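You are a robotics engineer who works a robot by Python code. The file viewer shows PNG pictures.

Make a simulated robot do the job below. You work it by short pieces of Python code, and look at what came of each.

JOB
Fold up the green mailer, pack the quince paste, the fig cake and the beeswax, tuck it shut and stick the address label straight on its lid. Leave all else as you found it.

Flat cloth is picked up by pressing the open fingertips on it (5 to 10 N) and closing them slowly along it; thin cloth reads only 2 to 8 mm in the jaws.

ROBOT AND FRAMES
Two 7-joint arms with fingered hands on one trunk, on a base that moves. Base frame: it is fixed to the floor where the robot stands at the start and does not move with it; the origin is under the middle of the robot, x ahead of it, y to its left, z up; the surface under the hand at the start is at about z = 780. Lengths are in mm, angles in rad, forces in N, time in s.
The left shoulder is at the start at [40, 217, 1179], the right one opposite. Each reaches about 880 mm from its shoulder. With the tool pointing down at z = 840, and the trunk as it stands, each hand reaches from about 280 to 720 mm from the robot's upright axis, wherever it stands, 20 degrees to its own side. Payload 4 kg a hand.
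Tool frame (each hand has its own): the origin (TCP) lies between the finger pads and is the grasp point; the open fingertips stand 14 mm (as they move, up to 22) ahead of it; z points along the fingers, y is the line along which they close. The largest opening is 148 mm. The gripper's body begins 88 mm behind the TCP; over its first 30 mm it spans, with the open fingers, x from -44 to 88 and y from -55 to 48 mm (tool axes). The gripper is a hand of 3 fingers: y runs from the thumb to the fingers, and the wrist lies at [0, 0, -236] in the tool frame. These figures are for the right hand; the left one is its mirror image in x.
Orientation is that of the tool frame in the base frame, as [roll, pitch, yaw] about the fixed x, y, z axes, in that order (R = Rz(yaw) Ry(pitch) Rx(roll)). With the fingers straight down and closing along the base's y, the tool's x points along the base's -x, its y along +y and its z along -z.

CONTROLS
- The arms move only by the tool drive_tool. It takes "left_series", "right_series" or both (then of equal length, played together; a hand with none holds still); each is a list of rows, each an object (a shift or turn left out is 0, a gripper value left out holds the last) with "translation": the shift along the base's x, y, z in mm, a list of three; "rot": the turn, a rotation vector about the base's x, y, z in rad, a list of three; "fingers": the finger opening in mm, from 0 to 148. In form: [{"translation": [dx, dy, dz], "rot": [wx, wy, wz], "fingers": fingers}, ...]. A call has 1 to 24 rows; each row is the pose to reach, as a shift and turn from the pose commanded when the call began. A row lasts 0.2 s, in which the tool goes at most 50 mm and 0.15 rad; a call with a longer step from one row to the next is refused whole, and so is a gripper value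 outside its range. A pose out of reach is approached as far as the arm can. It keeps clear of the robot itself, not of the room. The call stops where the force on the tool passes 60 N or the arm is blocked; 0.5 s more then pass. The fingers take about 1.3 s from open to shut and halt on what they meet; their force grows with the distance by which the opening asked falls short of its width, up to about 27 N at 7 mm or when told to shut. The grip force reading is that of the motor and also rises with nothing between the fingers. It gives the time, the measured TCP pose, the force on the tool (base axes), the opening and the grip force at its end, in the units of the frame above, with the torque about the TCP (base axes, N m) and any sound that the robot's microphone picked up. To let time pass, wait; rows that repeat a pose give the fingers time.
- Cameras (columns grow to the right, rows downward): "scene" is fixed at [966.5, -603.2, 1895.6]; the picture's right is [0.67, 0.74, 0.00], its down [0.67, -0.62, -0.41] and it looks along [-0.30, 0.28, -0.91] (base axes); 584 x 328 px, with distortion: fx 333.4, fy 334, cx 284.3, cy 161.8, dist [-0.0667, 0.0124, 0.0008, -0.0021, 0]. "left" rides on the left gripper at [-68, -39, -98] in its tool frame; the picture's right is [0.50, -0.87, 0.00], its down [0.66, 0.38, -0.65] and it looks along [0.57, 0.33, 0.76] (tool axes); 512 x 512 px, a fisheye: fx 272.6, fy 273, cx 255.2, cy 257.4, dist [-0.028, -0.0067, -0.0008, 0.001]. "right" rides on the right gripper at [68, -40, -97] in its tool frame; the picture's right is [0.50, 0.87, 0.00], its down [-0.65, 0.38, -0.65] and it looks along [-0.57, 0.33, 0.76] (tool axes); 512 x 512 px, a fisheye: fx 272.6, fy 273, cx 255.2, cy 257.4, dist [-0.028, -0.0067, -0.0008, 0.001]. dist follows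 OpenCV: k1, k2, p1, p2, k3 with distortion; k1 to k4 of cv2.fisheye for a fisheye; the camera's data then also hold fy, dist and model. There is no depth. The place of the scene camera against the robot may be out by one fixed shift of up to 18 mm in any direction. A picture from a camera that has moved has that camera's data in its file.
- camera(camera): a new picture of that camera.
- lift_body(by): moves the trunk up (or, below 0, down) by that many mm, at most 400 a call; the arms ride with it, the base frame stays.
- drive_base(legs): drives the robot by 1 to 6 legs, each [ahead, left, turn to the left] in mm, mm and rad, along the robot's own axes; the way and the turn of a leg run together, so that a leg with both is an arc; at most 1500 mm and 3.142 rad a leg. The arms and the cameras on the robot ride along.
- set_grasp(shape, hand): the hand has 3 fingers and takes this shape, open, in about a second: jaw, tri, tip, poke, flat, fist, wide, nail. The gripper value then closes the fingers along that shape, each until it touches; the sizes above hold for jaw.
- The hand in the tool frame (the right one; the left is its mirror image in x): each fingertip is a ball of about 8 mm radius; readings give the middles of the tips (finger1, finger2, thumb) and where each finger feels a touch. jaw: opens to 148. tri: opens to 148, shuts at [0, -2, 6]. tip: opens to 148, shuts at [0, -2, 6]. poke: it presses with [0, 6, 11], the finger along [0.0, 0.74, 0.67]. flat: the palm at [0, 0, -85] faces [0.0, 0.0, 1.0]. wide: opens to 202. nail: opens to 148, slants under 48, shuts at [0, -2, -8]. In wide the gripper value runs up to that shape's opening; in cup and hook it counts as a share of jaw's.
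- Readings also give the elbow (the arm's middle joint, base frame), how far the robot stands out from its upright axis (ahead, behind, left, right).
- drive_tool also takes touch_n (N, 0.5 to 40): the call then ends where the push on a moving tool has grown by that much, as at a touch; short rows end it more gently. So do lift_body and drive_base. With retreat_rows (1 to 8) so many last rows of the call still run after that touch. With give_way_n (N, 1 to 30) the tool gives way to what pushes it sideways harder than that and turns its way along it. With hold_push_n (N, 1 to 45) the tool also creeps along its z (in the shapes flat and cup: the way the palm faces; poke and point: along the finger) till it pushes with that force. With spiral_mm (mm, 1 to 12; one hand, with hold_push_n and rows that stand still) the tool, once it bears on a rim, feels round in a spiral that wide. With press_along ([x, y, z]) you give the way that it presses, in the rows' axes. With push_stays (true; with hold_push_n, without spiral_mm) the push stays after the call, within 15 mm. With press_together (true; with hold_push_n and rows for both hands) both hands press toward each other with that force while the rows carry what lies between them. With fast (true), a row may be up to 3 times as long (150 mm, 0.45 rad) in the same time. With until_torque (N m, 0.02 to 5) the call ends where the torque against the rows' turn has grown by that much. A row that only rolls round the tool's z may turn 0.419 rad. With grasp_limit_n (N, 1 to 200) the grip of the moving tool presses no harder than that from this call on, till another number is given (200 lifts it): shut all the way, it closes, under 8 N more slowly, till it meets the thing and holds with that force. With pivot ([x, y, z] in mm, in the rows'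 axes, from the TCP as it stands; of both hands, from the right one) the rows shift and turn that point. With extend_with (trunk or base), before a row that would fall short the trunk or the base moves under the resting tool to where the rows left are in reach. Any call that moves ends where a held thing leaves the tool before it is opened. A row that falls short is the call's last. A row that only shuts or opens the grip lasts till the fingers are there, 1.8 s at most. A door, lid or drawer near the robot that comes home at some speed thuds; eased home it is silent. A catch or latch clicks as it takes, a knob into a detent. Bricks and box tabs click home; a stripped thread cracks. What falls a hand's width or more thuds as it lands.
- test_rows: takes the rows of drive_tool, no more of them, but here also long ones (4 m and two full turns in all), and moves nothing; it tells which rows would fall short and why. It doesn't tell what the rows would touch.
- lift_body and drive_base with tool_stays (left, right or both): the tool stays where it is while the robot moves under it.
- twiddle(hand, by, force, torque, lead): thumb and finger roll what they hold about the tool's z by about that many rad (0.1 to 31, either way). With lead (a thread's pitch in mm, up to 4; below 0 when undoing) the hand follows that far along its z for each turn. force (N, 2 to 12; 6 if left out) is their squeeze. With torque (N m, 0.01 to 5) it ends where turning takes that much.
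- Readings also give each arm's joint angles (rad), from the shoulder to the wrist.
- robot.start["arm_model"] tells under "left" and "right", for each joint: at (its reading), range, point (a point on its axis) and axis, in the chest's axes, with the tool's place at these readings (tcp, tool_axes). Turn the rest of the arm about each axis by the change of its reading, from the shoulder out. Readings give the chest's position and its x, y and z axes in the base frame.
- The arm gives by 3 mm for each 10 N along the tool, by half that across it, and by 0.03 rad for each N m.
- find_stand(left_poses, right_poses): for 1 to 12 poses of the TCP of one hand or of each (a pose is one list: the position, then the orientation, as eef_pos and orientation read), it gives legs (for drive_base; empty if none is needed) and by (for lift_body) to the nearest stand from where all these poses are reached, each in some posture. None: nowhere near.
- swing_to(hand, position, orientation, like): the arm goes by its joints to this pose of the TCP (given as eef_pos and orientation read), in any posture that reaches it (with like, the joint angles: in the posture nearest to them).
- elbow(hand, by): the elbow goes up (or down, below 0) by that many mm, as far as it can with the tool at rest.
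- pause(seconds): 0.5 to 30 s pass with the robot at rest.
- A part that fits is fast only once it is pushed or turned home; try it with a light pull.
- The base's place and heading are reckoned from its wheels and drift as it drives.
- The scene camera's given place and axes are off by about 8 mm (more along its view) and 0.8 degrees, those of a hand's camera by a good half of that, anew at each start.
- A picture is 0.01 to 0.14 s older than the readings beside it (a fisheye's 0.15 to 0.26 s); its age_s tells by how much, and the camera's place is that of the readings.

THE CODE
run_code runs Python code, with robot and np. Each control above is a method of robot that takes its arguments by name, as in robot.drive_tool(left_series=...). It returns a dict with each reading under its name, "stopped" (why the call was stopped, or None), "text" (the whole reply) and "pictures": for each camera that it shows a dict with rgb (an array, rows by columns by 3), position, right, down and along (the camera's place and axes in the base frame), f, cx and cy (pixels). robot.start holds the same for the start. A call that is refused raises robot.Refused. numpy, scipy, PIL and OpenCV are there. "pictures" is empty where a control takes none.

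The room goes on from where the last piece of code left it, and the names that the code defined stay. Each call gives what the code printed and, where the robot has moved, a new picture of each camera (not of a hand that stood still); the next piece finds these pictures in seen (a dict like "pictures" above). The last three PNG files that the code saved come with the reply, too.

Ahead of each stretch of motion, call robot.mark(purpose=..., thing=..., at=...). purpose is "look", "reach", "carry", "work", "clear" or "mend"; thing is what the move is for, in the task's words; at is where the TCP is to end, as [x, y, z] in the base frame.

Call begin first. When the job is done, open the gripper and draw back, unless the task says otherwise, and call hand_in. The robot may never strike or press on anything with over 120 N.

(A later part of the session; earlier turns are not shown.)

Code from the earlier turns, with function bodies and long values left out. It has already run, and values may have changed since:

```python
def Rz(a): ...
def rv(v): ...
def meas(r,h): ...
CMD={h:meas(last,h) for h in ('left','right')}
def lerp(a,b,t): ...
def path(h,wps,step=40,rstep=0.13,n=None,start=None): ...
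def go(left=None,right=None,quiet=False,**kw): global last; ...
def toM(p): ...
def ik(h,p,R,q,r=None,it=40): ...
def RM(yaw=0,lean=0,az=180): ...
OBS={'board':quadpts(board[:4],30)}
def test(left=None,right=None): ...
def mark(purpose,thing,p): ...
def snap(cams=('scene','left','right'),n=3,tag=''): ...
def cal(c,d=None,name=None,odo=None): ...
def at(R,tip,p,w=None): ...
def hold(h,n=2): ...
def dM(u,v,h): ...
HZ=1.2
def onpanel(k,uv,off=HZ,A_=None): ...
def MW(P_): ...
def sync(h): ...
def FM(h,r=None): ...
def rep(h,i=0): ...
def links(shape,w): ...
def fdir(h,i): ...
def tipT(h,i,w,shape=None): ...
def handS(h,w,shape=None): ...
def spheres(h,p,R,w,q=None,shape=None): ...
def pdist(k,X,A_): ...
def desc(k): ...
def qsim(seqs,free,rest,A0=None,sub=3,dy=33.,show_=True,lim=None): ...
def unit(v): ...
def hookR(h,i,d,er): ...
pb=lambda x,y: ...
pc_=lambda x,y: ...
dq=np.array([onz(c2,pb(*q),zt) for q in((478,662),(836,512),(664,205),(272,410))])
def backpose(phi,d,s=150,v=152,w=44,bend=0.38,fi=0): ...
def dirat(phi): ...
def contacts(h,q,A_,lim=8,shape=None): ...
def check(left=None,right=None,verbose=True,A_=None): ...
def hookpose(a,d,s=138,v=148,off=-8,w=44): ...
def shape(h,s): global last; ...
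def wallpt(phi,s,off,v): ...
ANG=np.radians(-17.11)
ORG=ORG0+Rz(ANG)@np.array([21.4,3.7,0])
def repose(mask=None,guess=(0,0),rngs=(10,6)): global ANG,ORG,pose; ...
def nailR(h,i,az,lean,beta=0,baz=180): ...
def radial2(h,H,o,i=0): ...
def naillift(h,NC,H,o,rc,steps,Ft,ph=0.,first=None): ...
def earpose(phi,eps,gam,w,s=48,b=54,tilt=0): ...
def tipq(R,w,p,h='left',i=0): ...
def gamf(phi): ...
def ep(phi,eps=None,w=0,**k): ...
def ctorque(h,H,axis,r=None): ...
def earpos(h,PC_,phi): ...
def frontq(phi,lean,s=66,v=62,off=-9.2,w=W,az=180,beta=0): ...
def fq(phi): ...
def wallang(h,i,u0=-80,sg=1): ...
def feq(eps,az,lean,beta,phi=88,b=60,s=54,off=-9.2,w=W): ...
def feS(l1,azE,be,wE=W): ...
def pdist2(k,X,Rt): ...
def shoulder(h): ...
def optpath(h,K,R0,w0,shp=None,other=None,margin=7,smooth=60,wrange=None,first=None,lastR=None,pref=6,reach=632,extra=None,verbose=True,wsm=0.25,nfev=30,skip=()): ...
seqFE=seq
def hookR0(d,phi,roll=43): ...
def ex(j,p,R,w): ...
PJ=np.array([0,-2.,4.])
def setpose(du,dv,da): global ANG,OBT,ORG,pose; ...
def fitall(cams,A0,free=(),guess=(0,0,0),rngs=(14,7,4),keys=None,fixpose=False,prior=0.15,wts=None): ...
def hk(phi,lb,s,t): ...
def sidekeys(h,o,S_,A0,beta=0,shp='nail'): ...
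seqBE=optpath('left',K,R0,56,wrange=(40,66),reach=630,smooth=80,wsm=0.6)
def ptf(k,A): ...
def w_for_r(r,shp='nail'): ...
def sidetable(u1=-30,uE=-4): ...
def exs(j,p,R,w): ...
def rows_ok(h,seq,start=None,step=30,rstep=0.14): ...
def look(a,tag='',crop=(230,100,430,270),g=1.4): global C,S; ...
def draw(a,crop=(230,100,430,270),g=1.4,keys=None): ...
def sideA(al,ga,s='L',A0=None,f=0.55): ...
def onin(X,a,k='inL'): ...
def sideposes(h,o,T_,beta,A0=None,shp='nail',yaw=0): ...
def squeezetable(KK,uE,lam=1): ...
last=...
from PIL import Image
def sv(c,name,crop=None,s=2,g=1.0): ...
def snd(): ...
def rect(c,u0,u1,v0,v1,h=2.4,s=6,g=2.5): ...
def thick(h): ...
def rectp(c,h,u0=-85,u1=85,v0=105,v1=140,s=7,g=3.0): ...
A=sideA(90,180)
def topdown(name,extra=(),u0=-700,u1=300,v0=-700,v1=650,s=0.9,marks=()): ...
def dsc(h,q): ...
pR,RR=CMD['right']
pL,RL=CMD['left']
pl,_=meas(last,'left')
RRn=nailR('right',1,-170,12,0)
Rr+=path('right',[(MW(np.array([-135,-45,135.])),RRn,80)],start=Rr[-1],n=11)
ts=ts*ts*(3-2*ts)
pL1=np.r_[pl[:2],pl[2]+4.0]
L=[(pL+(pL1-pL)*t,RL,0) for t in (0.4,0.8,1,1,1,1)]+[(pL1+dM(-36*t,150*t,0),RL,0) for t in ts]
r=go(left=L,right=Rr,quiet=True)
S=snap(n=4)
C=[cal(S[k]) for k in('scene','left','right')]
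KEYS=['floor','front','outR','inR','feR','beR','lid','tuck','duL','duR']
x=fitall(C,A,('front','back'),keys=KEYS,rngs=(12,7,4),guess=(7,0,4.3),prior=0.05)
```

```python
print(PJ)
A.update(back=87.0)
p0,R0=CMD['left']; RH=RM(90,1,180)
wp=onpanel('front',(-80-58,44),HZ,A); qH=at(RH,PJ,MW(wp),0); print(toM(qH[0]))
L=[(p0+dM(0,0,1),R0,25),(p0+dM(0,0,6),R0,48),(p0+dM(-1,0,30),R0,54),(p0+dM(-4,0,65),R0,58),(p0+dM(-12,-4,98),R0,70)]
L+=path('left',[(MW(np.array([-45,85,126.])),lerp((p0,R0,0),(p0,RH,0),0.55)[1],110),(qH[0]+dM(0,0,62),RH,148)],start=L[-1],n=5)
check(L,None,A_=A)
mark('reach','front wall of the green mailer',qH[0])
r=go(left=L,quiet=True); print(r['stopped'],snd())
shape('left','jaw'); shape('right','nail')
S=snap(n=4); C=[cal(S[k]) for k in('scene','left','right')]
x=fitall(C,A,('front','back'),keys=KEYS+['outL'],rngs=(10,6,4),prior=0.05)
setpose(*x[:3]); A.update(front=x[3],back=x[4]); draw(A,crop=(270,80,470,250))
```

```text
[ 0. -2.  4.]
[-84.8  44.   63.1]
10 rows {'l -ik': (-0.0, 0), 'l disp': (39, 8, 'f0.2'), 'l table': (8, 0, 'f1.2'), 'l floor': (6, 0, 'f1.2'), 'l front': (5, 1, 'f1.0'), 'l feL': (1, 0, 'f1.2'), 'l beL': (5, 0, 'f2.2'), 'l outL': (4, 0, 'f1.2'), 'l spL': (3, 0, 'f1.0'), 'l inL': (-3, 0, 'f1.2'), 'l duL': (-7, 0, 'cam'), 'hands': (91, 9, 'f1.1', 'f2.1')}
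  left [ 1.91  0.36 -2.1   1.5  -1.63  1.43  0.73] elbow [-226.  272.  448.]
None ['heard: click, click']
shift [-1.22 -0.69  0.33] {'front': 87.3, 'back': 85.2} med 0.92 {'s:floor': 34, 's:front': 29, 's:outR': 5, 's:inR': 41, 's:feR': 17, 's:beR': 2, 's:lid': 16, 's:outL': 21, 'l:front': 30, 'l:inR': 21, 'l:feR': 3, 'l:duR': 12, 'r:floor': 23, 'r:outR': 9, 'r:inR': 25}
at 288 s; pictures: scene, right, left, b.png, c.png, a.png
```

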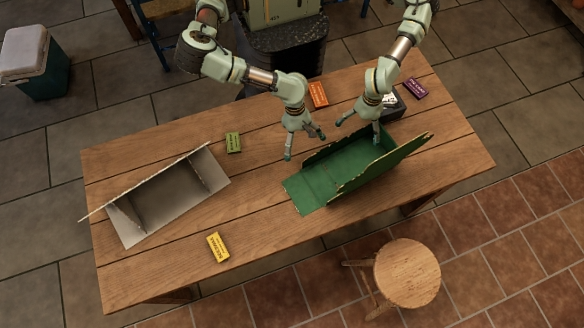

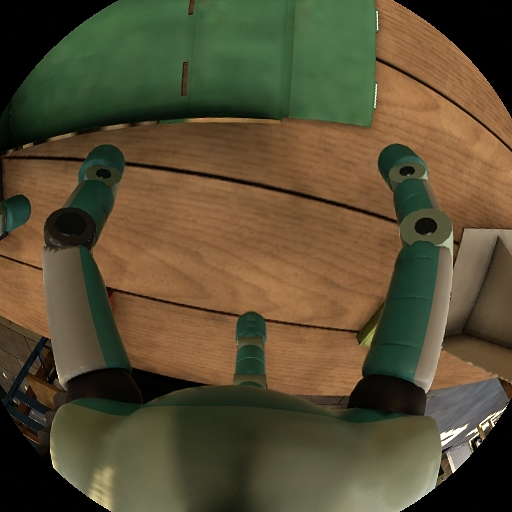

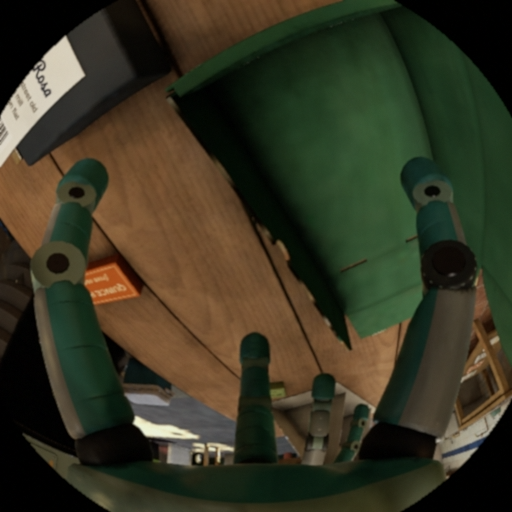

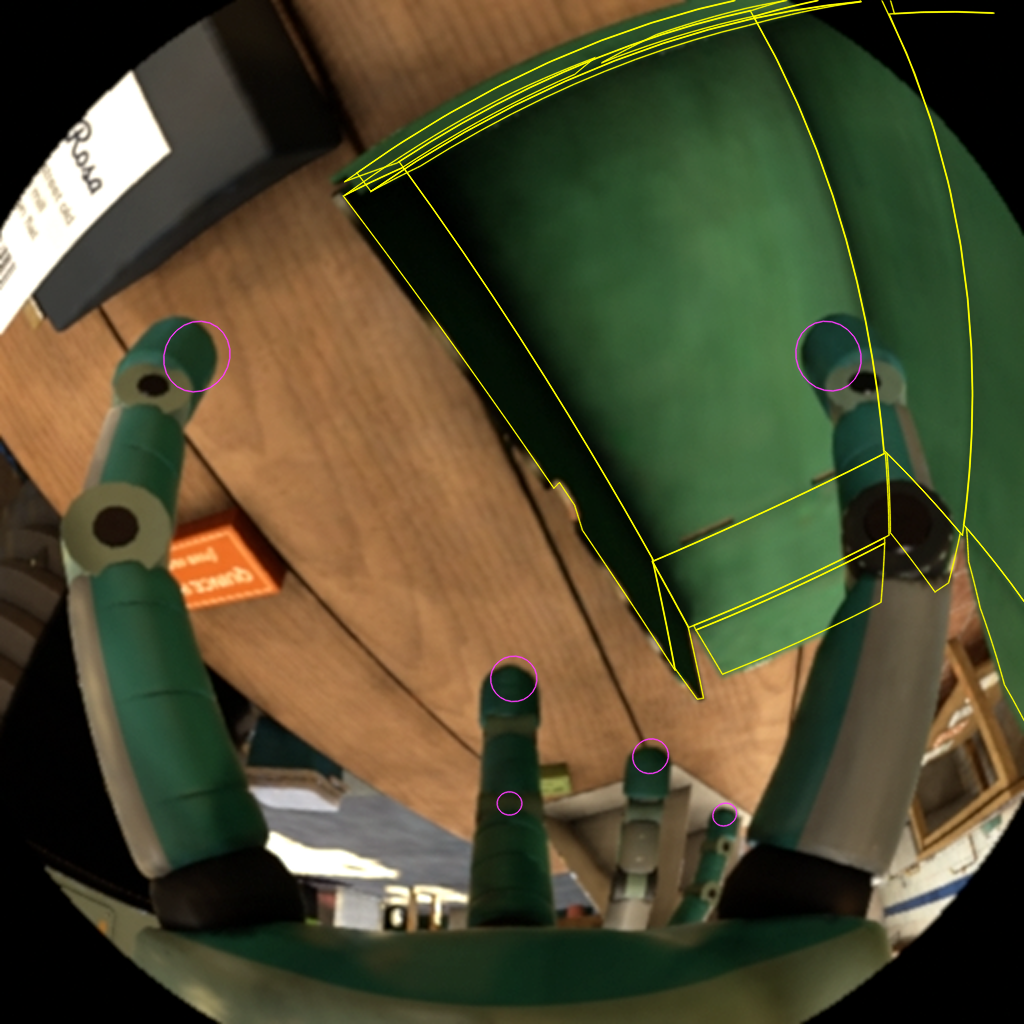

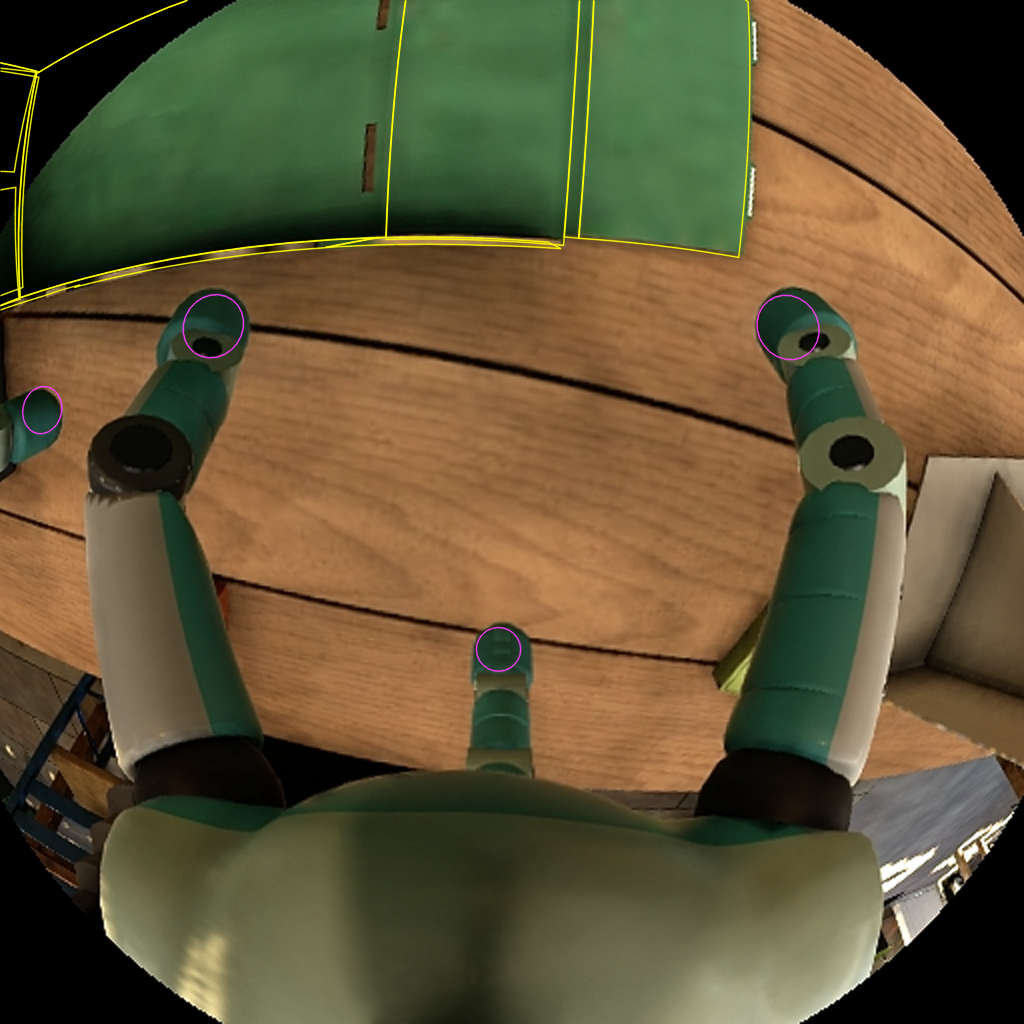

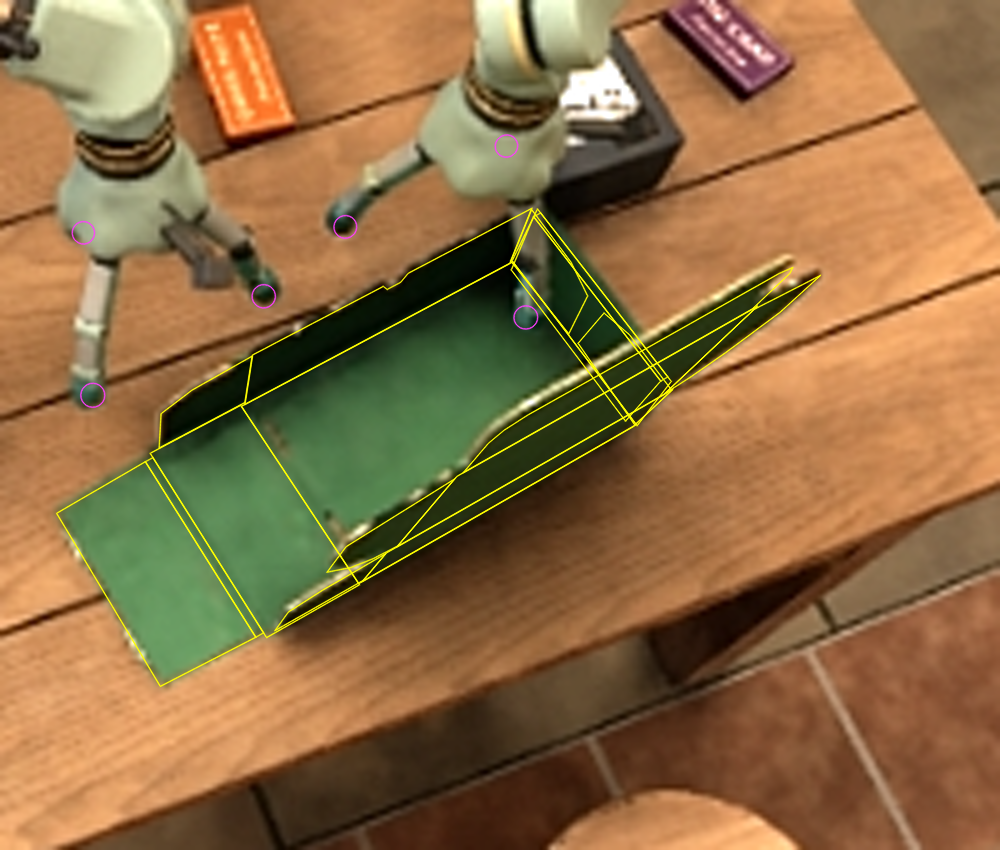

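```python
S=snap(n=8); C=[cal(S[k]) for k in('scene','left','right')]
sv(S['left'],'l8.png',(150,0,410,130),5,2.5)
sv(S['scene'],'s8.png',(360,112,415,165),16,2.2)
Image.fromarray(np.hstack([rect(C[1],-90,90,85,140,h=2.4,s=5,g=3),rect(C[1],-90,90,85,140,h=81.4,s=5,g=3),rect(C[0],-90,90,70,140,h=2.4,s=5,g=2.5)])).save('cmp5.png'); print(toM(C[1]['position']))
```

```text
[-42.84 114.72 221.49]
at 288 s; pictures: l8.png, s8.png, cmp5.png
```

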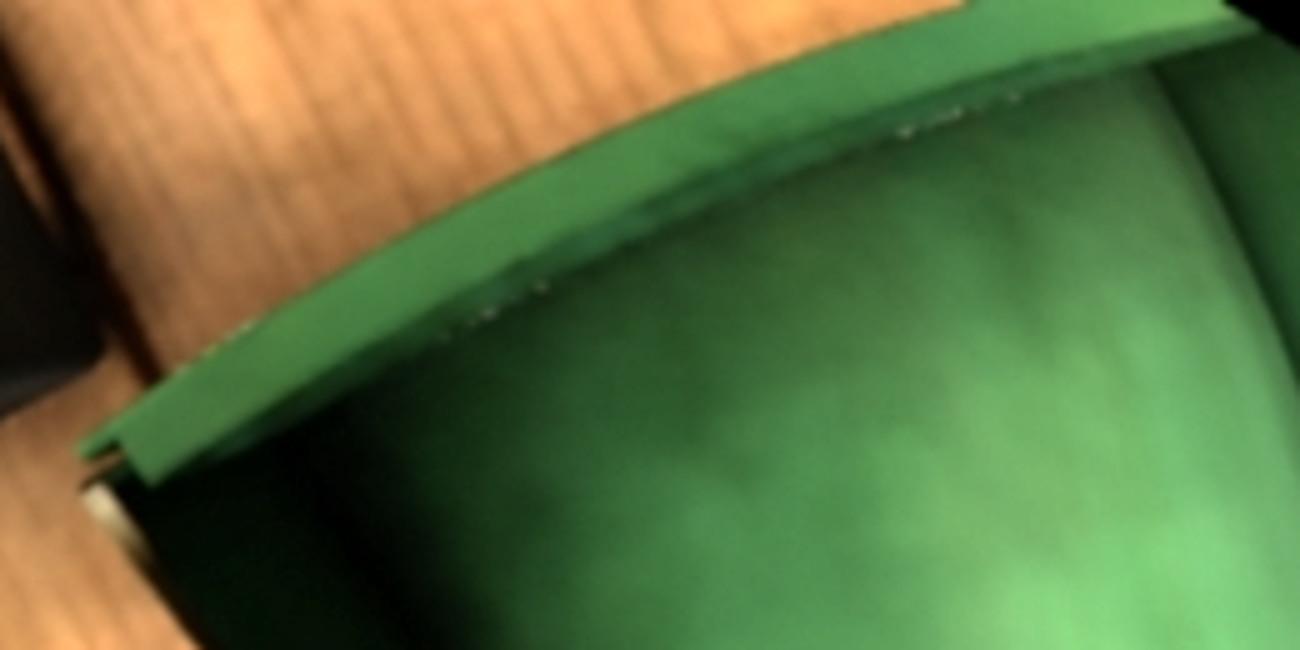

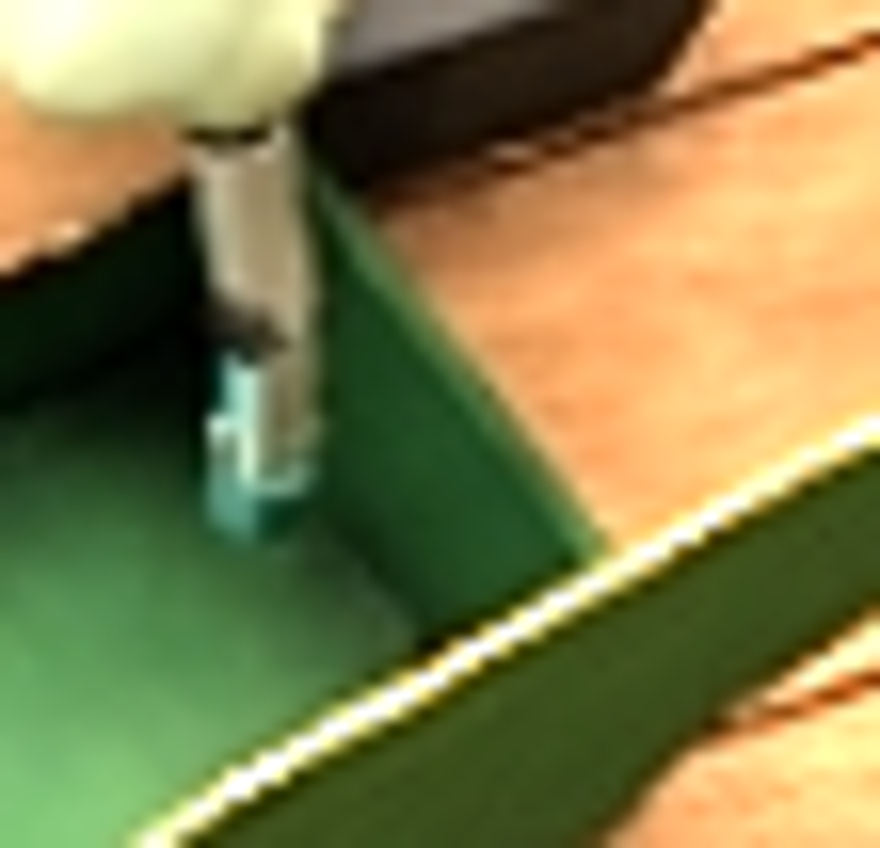

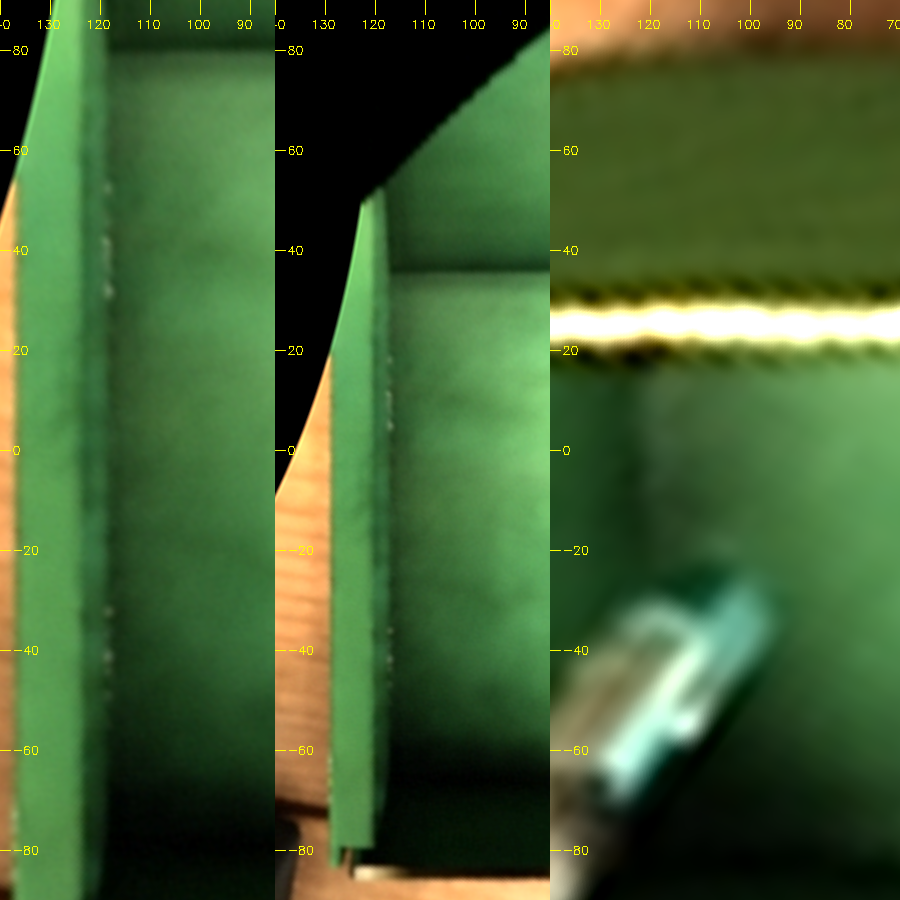

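```python
Mv=np.diag([1,-1,1.]); Mx=np.diag([-1,1,1.])
ANG_OLD=-0.3488
def mirR(Rl,ang0=ANG_OLD): return Rz(ANG)@Mv@Rz(-ang0)@Rl@Mx
def moved(piv_,da,du=0,dv=0):
    """frame change for a turn of the box by da about the point piv_ plus a shift"""
    c=np.array(piv_,float); o=c-Rz(np.radians(da))@c+[du,dv,0]; return o[0],o[1],da
def holderq(v=44,s=58,lean=1,a=None): return at(RM(90,lean,180),PJ,MW(onpanel('front',(-80-s,v),HZ,a or A)),0)
def earkeys(k,E,B,S_,i,wall,a0=None):
    K=[]
    for e,b,s in zip(E,B,S_):
        a=dict(a0 or A); a[k]=max(e,0); a.update(wall); sg=-1 if k[0]=='f' else 1
        K.append(dict(A=a,p=onpanel(k,(sg*(80+s),-123-b),HZ-9.2,dict(a,**{k:e})),i=i,touch=[k],margin=8))
    return K
def planears(verbose=True):
    oth=spheres('left',*holderq()[:2],0,ik('left',*holderq()[:2],np.array(last['left_joint angles']))[0])
    E=np.r_[-4,np.linspace(10,119,11)]
    KF=earkeys('feR',E,[64]*12,[30,31,32,34,37,40,42,44,45,46,47,48],1,dict(front=88.5))
    sF=optpath('right',KF,[mirR(q[1]) for q in seqFE],[q[2] for q in seqFE],other=oth,wrange=(30,70),verbose=verbose,nfev=15)
    KB=earkeys('beR',E,[65,64,63,62,61,60,59,59,59,59,59,59],[24,25,28,36,44,50,54,55,55,55,55,55],0,dict(back=89.5,feR=90))
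    sB=optpath('right',KB,[mirR(q[1]) for q in seqBE],[q[2] for q in seqBE],other=oth,wrange=(40,80),verbose=verbose,nfev=15)
    return KF,sF,KB,sB
sav=(ORG.copy(),ANG)
def restore():
    global ORG,ANG
    ORG,ANG=sav[0].copy(),sav[1]; setpose(0,0,0)
print({k:v.min(0).round() for k,v in {k:toM(v) for k,v in OBS.items()}.items()},toM(np.array(dq)).round())
setpose(*moved((-80,126,0),-12)); print(shoulder('right'),shoulder('left'),toM(np.array(dq)).round())
KF,sF,KB,sB=planears(); check([holderq()],sF); check([holderq()],sB)
restore()
```

```text
{'board': array([-355., -870.,   -1.]), 'disp': array([-229.,  146.,   29.])} [[-180.  280.   74.]
 [-200.  164.   74.]
 [ -95.  146.   74.]
 [ -76.  261.   74.]]
[-557.61 -314.88  346.4 ] [-580.95  117.59  346.45] [[-210.  256.   74.]
 [-205.  138.   74.]
 [ -99.  142.   74.]
 [-104.  259.   74.]]
cost 13
  0 d [-0.39 -0.18  0.9 ] f0az -41 w 66 turn 0.00 ['feR~f1.2 4']
  1 d [-0.4  -0.19  0.9 ] f0az -39 w 60 turn 0.04 ['feR~f1.2 -0']
  2 d [-0.41 -0.2   0.89] f0az -37 w 55 turn 0.04 ['feR~f1.2 -0']
  3 d [-0.42 -0.21  0.88] f0az -35 w 51 turn 0.04 ['feR~f1.2 0']
  4 d [-0.43 -0.22  0.88] f0az -33 w 47 turn 0.05 ['feR~f1.2 0']
  5 d [-0.43 -0.24  0.87] f0az -30 w 45 turn 0.05 ['feR~f1.2 0']
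  6 d [-0.43 -0.25  0.87] f0az -28 w 43 turn 0.04 ['feR~f1.2 0']
  7 d [-0.43 -0.27  0.86] f0az -26 w 42 turn 0.04 ['feR~f1.2 -0']
  8 d [-0.43 -0.29  0.86] f0az -24 w 42 turn 0.04 ['feR~f1.2 0']
  9 d [-0.43 -0.3   0.85] f0az -22 w 42 turn 0.04 ['feR~f1.2 0']
  10 d [-0.42 -0.32  0.85] f0az -20 w 42 turn 0.03 ['feR~f1.2 0']
  11 d [-0.42 -0.33  0.85] f0az -18 w 42 turn 0.03 ['feR~f1.2 0']
cost 32
  0 d [-0.15 -0.82  0.55] f0az -30 w 80 turn 0.00 ['beR~f0.2 3']
  1 d [-0.14 -0.82  0.55] f0az -34 w 75 turn 0.09 ['beR~f0.2 0']
  2 d [-0.13 -0.83  0.55] f0az -37 w 71 turn 0.09 ['beR~f0.2 -0']
  3 d [-0.13 -0.83  0.54] f0az -41 w 69 turn 0.09 ['beR~f0.2 -0']
  4 d [-0.12 -0.84  0.52] f0az -45 w 67 turn 0.09 ['beR~f0.2 0']
  5 d [-0.13 -0.85  0.51] f0az -49 w 67 turn 0.08 ['beR~f0.2 -0']
  6 d [-0.14 -0.86  0.49] f0az -53 w 67 turn 0.07 ['beR~f0.2 0']
  7 d [-0.17 -0.86  0.48] f0az -55 w 68 turn 0.05 ['beR~f0.2 -0']
  8 d [-0.22 -0.85  0.47] f0az -57 w 68 turn 0.05 ['beR~f0.2 0']
  9 d [-0.26 -0.85  0.46] f0az -58 w 68 turn 0.05 ['beR~f0.2 -0']
  10 d [-0.31 -0.84  0.45] f0az -59 w 68 turn 0.05 ['beR~f0.2 -0']
  11 d [-0.35 -0.83  0.43] f0az -60 w 68 turn 0.05 ['beR~f0.2 -0']
12 rows {'l -ik': (-0.1, 0), 'l disp': (61, 0, 'f0.0'), 'l table': (49, 0, 'f0.2'), 'r -ik': (-0.3, 10), 'r table': (23, 0, 'f1.2'), 'hands': (53, 11, 'f1.0', 'f2.0'), 'r board': (114, 3, 'fore')}
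  left [ 1.82  0.37 -2.14  1.58 -1.7   1.3   0.67] elbow [-244.  245.  416.]
  right [ 1.78  0.28 -2.21  1.61 -2.09  0.68 -0.37] elbow [-200. -373.  405.]
12 rows {'l -ik': (-0.1, 0), 'l disp': (61, 0, 'f0.0'), 'l table': (49, 0, 'f0.2'), 'r -ik': (-0.1, 9), 'r board': (-5, 3, 'fore'), 'r table': (17, 0, 'f0.2'), 'hands': (83, 11, 'f1.0', 'f1.1')}
  left [ 1.82  0.37 -2.14  1.58 -1.7   1.3   0.67] elbow [-244.  245.  416.]
  right [ 1.37  0.61 -1.76  1.52 -0.98  0.25 -0.41] elbow [-239. -484.  279.]
at 288 s; pictures: none, as the robot has not moved
```

```python
for da,du,dv in((0,0,0),(-6,0,0),(-6,4,35),(-10,6,45)):
    setpose(*moved((-80,126,0),da,du,dv)); B=toM(OBS['board']); top=B[B[:,2]>250]; cn=top[top[:,1].argmax()]
    print('==',da,du,dv,'shoulder',shoulder('right').round(),'corner',cn.round(),'disp',toM(np.array(dq))[2:].round().tolist())
    KF,sF,KB,sB=planears(False); check([holderq()],sB); print(dsc('right',sB[0]),dsc('right',sB[4]),[contacts('right',q,k['A'],4) for q,k in zip(sB,KB)][:4])
    restore()
```

```text
== 0 0 0 shoulder [-639. -206.  346.] corner [-212. -443.  256.] disp [[-95.0, 146.0, 74.0], [-76.0, 261.0, 74.0]]
12 rows {'l -ik': (-0.1, 0), 'l disp': (65, 0, 'f0.0'), 'l table': (49, 0, 'f0.2'), 'r -ik': (-0.2, 0), 'r board': (38, 3, 'fore'), 'r table': (10, 0, 'f1.2'), 'hands': (85, 11, 'f1.0', 'f1.1')}
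  left [ 1.8   0.35 -2.13  1.49 -1.68  1.32  0.81] elbow [-214.  267.  411.]
  right [ 1.23  0.38 -1.39  0.96 -1.01  0.95 -1.03] elbow [-328. -365.  235.]
tcp [  61. -163.   44.] d [-0.53 -0.78  0.32] f0az -43 w 74 tcp [  28. -154.   74.] d [-0.33 -0.85  0.41] f0az -49 w 63 [['beR~f0.2 0'], ['beR~f0.2 -0'], ['beR~f0.2 0'], ['beR~f0.2 -0']]
== -6 0 0 shoulder [-601. -263.  346.] corner [-152. -454.  256.] disp [[-97.0, 144.0, 74.0], [-90.0, 261.0, 74.0]]
12 rows {'l -ik': (-0.1, 0), 'l disp': (63, 0, 'f0.0'), 'l table': (49, 0, 'f0.2'), 'r -ik': (-0.1, 0), 'r board': (17, 5, 'fore'), 'r table': (17, 0, 'f1.2'), 'hands': (82, 11, 'f1.0', 'f1.1')}
  left [ 1.81  0.36 -2.13  1.53 -1.69  1.31  0.74] elbow [-229.  257.  414.]
  right [ 1.3   0.53 -1.59  1.31 -0.96  0.53 -0.69] elbow [-292. -438.  258.]
tcp [  56. -167.   48.] d [-0.23 -0.79  0.57] f0az -34 w 80 tcp [  25. -154.   75.] d [-0.14 -0.83  0.54] f0az -47 w 67 [['beR~f0.2 2'], ['beR~f0.2 -0'], ['beR~f0.2 0'], ['beR~f0.2 -0']]
== -6 4 35 shoulder [-601. -298.  346.] corner [-152. -489.  256.] disp [[-97.0, 109.0, 74.0], [-91.0, 226.0, 74.0]]
12 rows {'l -ik': (-0.1, 0), 'l disp': (33, 0, 'f0.1'), 'l table': (49, 0, 'f0.2'), 'r -ik': (-0.1, 0), 'r board': (35, 5, 'fore'), 'r table': (17, 0, 'f0.2'), 'hands': (83, 11, 'f1.0', 'f1.1')}
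  left [ 1.82  0.44 -2.15  1.57 -1.7   1.3   0.7 ] elbow [-238.  249.  415.]
  right [ 1.3   0.47 -1.59  1.3  -0.99  0.49 -0.63] elbow [-282. -452.  254.]
tcp [  56. -168.   48.] d [-0.21 -0.8   0.57] f0az -33 w 80 tcp [  24. -154.   75.] d [-0.14 -0.84  0.53] f0az -46 w 68 [['beR~f0.2 2'], ['beR~f0.2 -0'], ['beR~f0.2 0'], ['beR~f0.2 -0']]
== -10 6 45 shoulder [-571. -343.  346.] corner [-109. -503.  256.] disp [[-96.0, 98.0, 74.0], [-98.0, 214.0, 74.0]]
12 rows {'l -ik': (-0.2, 0), 'l disp': (24, 0, 'f0.1'), 'l table': (49, 0, 'f0.2'), 'r -ik': (-0.1, 0), 'r board': (23, 3, 'fore'), 'r table': (17, 0, 'f0.2'), 'hands': (83, 11, 'f1.0', 'f1.1')}
  left [ 1.83  0.47 -2.16  1.6  -1.7   1.29  0.64] elbow [-252.  238.  417.]
  right [ 1.37  0.5  -1.74  1.44 -1.03  0.27 -0.36] elbow [-241. -485.  274.]
tcp [  56. -171.   50.] d [-0.15 -0.82  0.55] f0az -30 w 80 tcp [  24. -155.   75.] d [-0.12 -0.84  0.52] f0az -45 w 67 [['beR~f0.2 3'], ['beR~f0.2 0'], ['beR~f0.2 -0'], ['beR~f0.2 -0']]
at 288 s; pictures: none, as the robot has not moved
```

```python
qH=holderq(); p,R=qH[:2]
L=[(p+dM(0,0,56),R,118),(p+dM(0,0,46),R,88),(p+dM(0,0,32),R,60),(p+dM(0,0,16),R,38),(p+dM(0,0,4),R,24),(p,R,12),(p,R,0)]
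check(L,None,A_=A)
r=go(left=L+[L[-1]]*2,quiet=True); print(r['stopped'],snd(),FM('left'),thick('left'),last['left_fingertips'])
o=moved((-80,126,0),-5,3,25)
L=[]
for t in (0.15,0.45,0.8,1,1):
    o_=moved((-80,126,0),-5*t,3*t,25*t); Rt=Rz(np.radians(o_[2]))
    L.append((MW(Rt@toM(p)+[o_[0],o_[1],0.5]),Rt@R,0))
mark('carry','green mailer',L[-1][0])
r=go(left=L,quiet=True); setpose(*o); print(r['stopped'],snd(),FM('left'))
mark('work','green mailer (hold it down)',L[-1][0])
r=go(left=hold('left',4),quiet=True,hold_push_n=16,push_stays=True); print(r['stopped'],snd(),FM('left'),thick('left'))
S=snap(n=4); C=[cal(S[k]) for k in('scene','left','right')]
x=fitall(C,A,('front','back'),keys=KEYS+['outL'],rngs=(14,7,4),prior=0.05)
setpose(*x[:3]); A.update(front=x[3],back=x[4]); draw(A,crop=(270,80,470,250))
```

```text
7 rows {'l -ik': (-0.3, 3), 'l disp': (53, 0, 'f0.2'), 'l table': (49, 5, 'f0.2'), 'hands': (76, 0, 'f1.1', 'f2.2'), 'l front': (-5, 6, 'f2.2')}
  left [ 1.8   0.35 -2.13  1.49 -1.68  1.32  0.81] elbow [-214.  267.  411.]
None [] [ 0.46 -0.42 -0.02] [None, None, [-78.0, 45.7, 57.1]] [[-5.1, 2.5, 6.1], [5.7, 1.6, 5.6], [-0.3, -10.8, 5.2]]
None [] [ 0.08  0.76 -0.6 ]
None [] [-1.55  1.98 11.63] [None, None, [-76.7, 45.3, 54.7]]
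shift [ 3.89  3.23 -0.53] {'front': 87.5, 'back': 85.9} med 0.87 {'s:floor': 35, 's:front': 20, 's:outR': 4, 's:inR': 41, 's:feR': 18, 's:lid': 10, 's:tuck': 10, 's:duL': 3, 's:outL': 23, 'l:front': 24, 'l:inR': 14, 'l:feR': 2, 'l:beR': 14, 'r:front': 1, 'r:outR': 3, 'r:inR': 36, 'r:feR': 6}
at 294 s; pictures: scene, right, left, b.png, c.png, a.png
```

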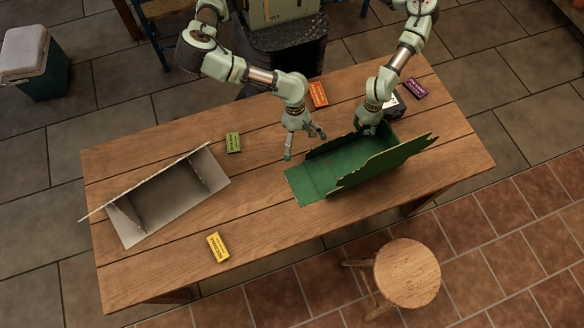

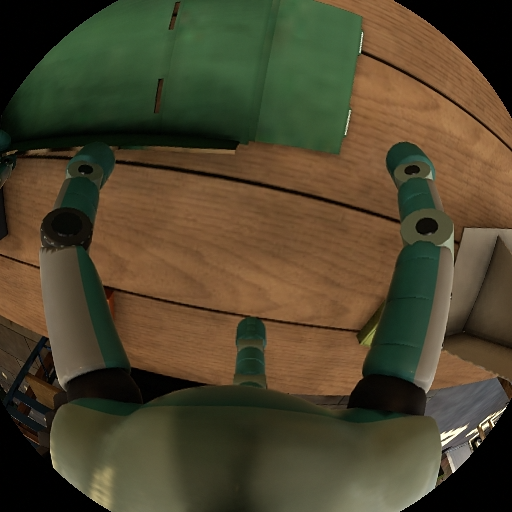

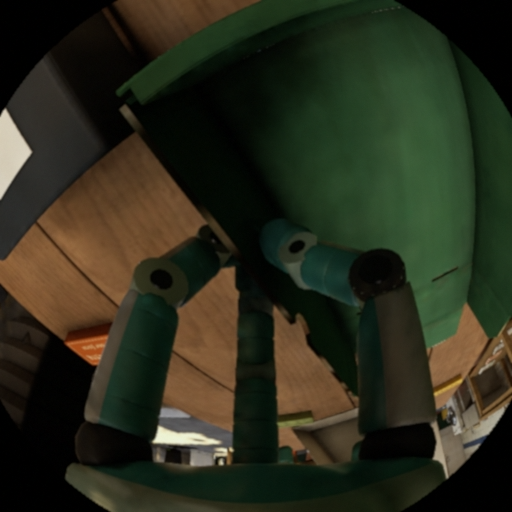

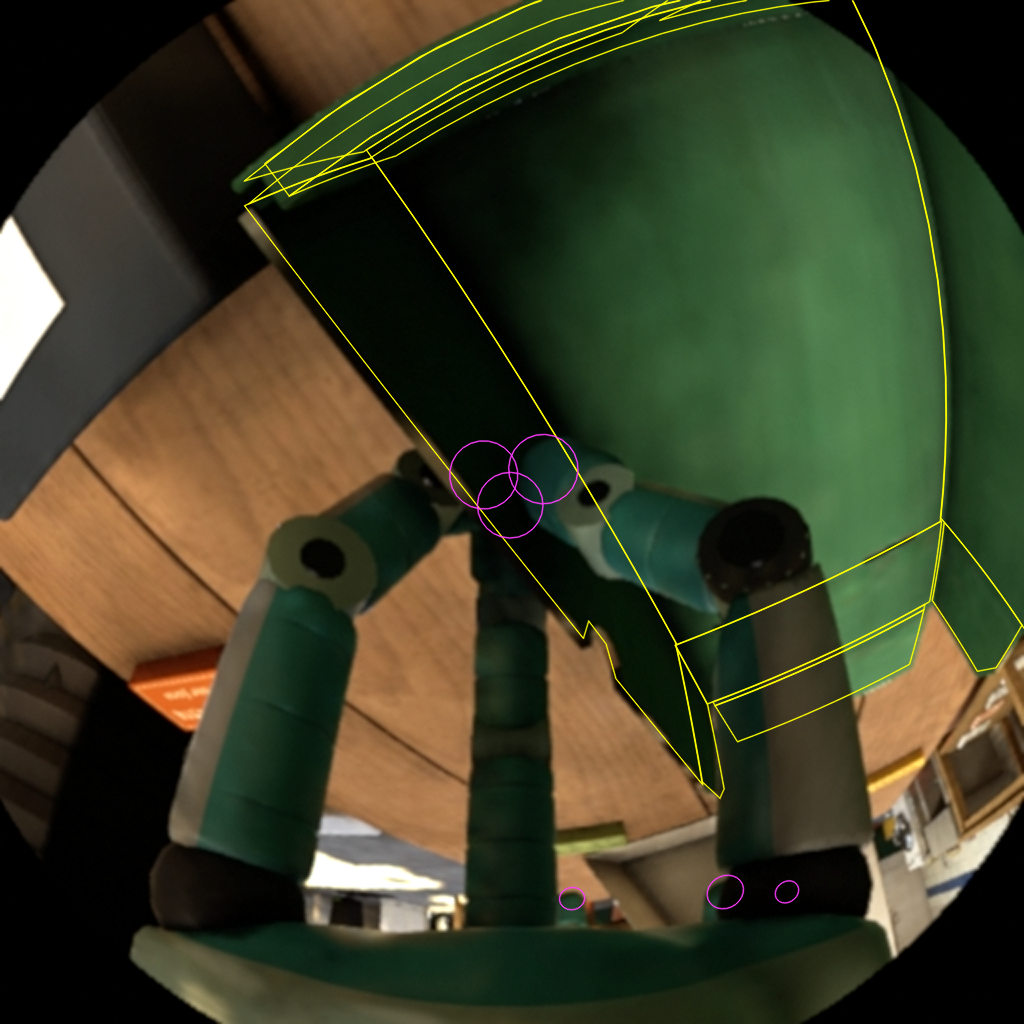

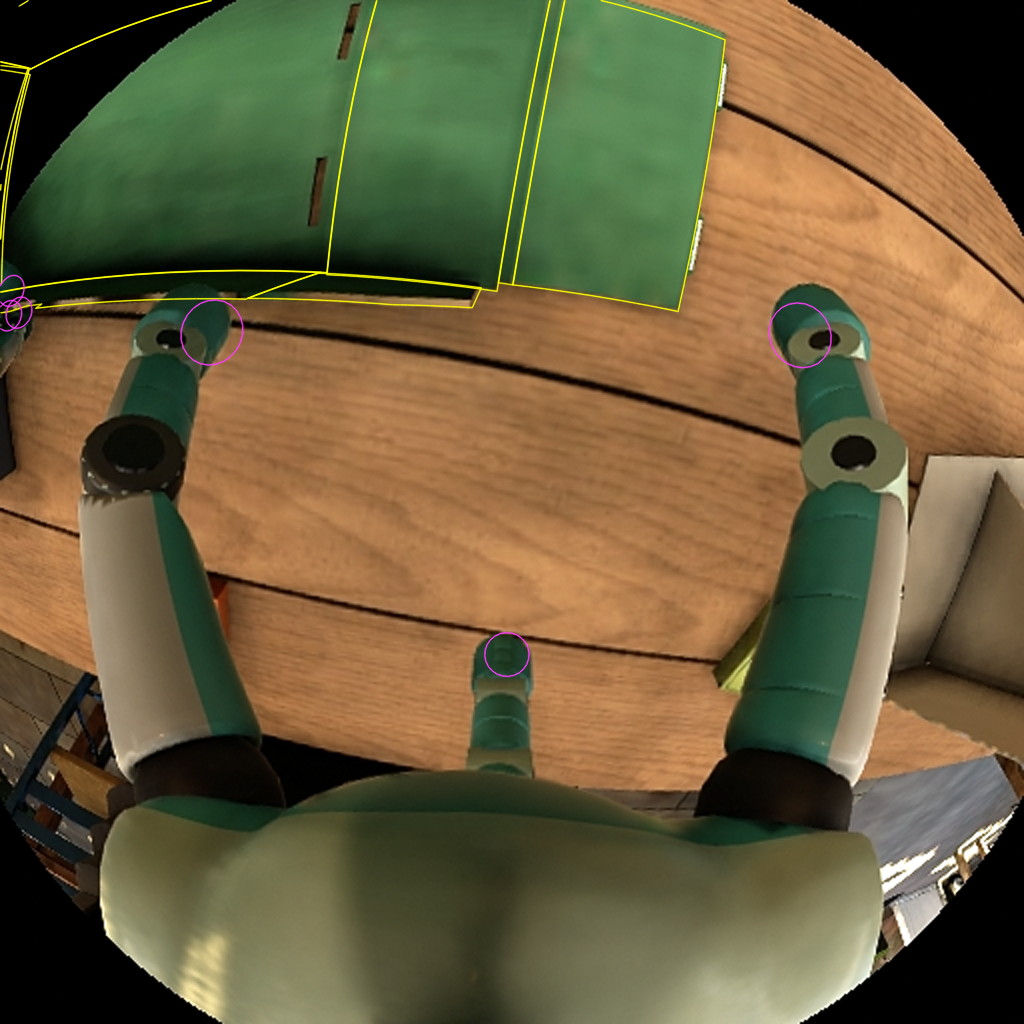

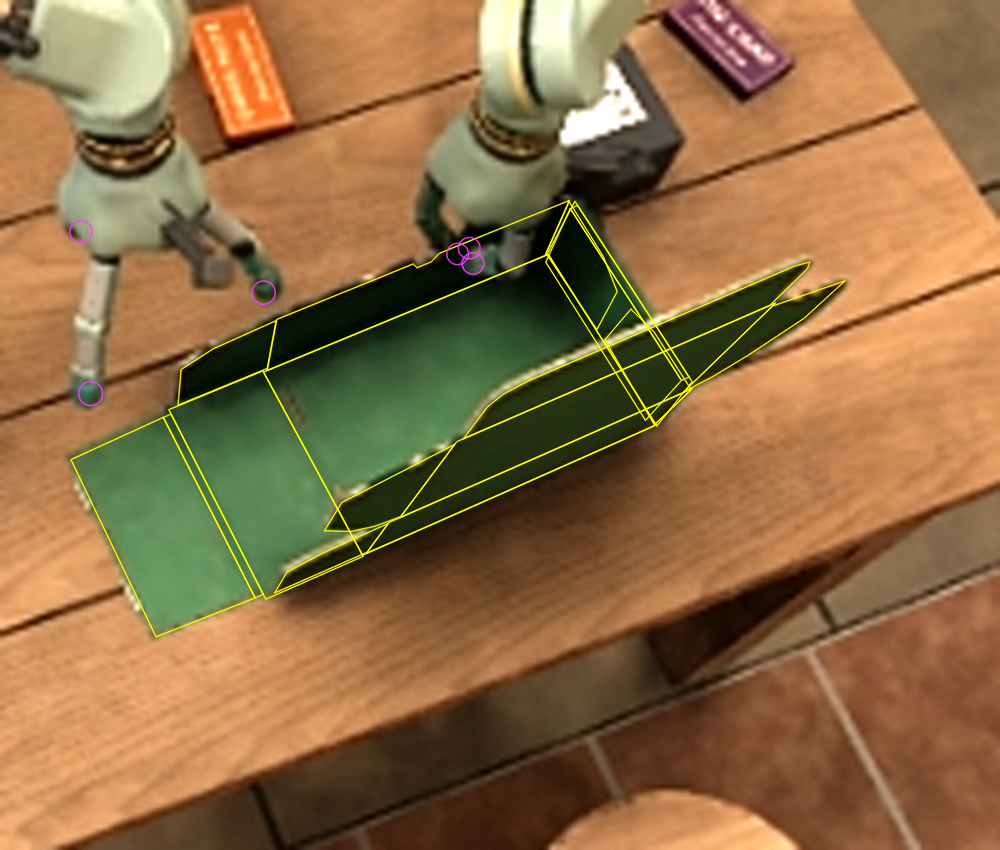

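```python
E=np.r_[-5,np.linspace(10,120,11)]
KF=earkeys('feR',E,[63]*12,[30,31,32,34,37,40,42,44,45,46,47,48],1,dict(front=88.0))
sF=optpath('right',KF,[mirR(q[1]) for q in seqFE],[q[2] for q in seqFE],wrange=(30,62),nfev=15)
q0=sF[0]; up=dM(-0.12,0,1)
pre=path('right',[(q0[0]+up*75,lerp((q0[0],CMD['right'][1],0),q0,0.8)[1],80)],n=5)+[(q0[0]+up*45,q0[1],68),(q0[0]+up*18,q0[1],q0[2]),q0]
for q in pre: print(toM(q[0]).round(),q[2],contacts('right',q,A,10))
check(None,pre+sF[1:]); test(None,pre+sF[1:])
```

```text
cost 14
  0 d [-0.39 -0.15  0.91] f0az -44 w 61 turn 0.00 []
  1 d [-0.41 -0.16  0.9 ] f0az -41 w 56 turn 0.05 ['feR~f1.2 0']
  2 d [-0.42 -0.17  0.89] f0az -39 w 51 turn 0.05 ['feR~f1.2 -0']
  3 d [-0.43 -0.19  0.88] f0az -36 w 48 turn 0.05 ['feR~f1.2 0']
  4 d [-0.44 -0.2   0.87] f0az -33 w 45 turn 0.05 ['feR~f1.2 -0']
  5 d [-0.45 -0.22  0.87] f0az -31 w 43 turn 0.05 ['feR~f1.2 -0']
  6 d [-0.45 -0.24  0.86] f0az -28 w 42 turn 0.05 ['feR~f1.2 -0']
  7 d [-0.45 -0.26  0.85] f0az -26 w 41 turn 0.05 ['feR~f1.2 -0']
  8 d [-0.45 -0.28  0.85] f0az -23 w 41 turn 0.04 ['feR~f1.2 0']
  9 d [-0.45 -0.3   0.84] f0az -21 w 41 turn 0.04 ['feR~f1.2 -0']
  10 d [-0.44 -0.31  0.84] f0az -19 w 42 turn 0.04 ['feR~f1.2 0']
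  11 d [-0.44 -0.33  0.84] f0az -17 w 42 turn 0.04 ['feR~f1.2 -0']
[-104. -205.  132.] 134.4 []
[ -96. -198.  130.] 120.8 []
[ -88. -190.  127.] 107.2 []
[ -80. -182.  124.] 93.6 []
[ -72. -174.  122.] 80.0 []
[ -68. -174.   92.] 68 []
[ -65. -174.   65.] 61.266840671765856 ['feR~f1.2 7']
[ -63. -174.   47.] 61.266840671765856 ['front~f2.1 8', 'feR~f1.2 5']
19 rows {'r -ik': (-0.3, 17), 'r table': (23, 7, 'f1.2'), 'hands': (48, 18, 'f1.0', 'f2.0'), 'r board': (118, 10, 'fore')}
  right [ 1.71  0.2  -2.13  1.42 -1.91  0.67 -0.71] elbow [-254. -358.  382.]
every row is in reach
right fingertips at the last pose, as now bent (base frame): [[828.0, -163.0, 858.0], [707.0, -156.0, 783.0], [761.0, -39.0, 842.0]]
at 294 s; pictures: scene
```

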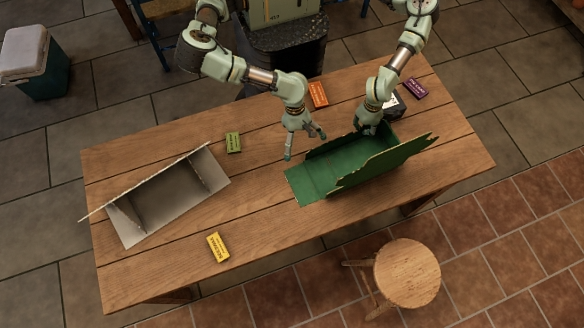

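```python
mark('reach','front right ear of the green mailer',sF[0][0])
r=go(right=pre,quiet=True); rep('right',1)
mark('work','front right ear of the green mailer',sF[-1][0])
r=go(right=rows_ok('right',sF[1:6],step=14),quiet=True); rep('right',1); print(FM('left'))
look(KF[5]['A'],crop=(270,80,470,250))
```

```text
None tip [ -99.61 -185.63   22.53] [-34.4, 19.0, 0.2] F [-0.44  0.38  0.2 ] touch None [] []
None tip [ -42.87 -174.51   30.9 ] [-31.6, 19.3, -8.0] F [-0.98 -0.21  1.1 ] touch [None, [-31.7, 13.1, 0.8], None] [array([ -39.59, -166.58,   24.39])] []
[-1.24  2.54 15.6 ]
at 299 s; pictures: scene, right, b.png, c.png, a.png
```

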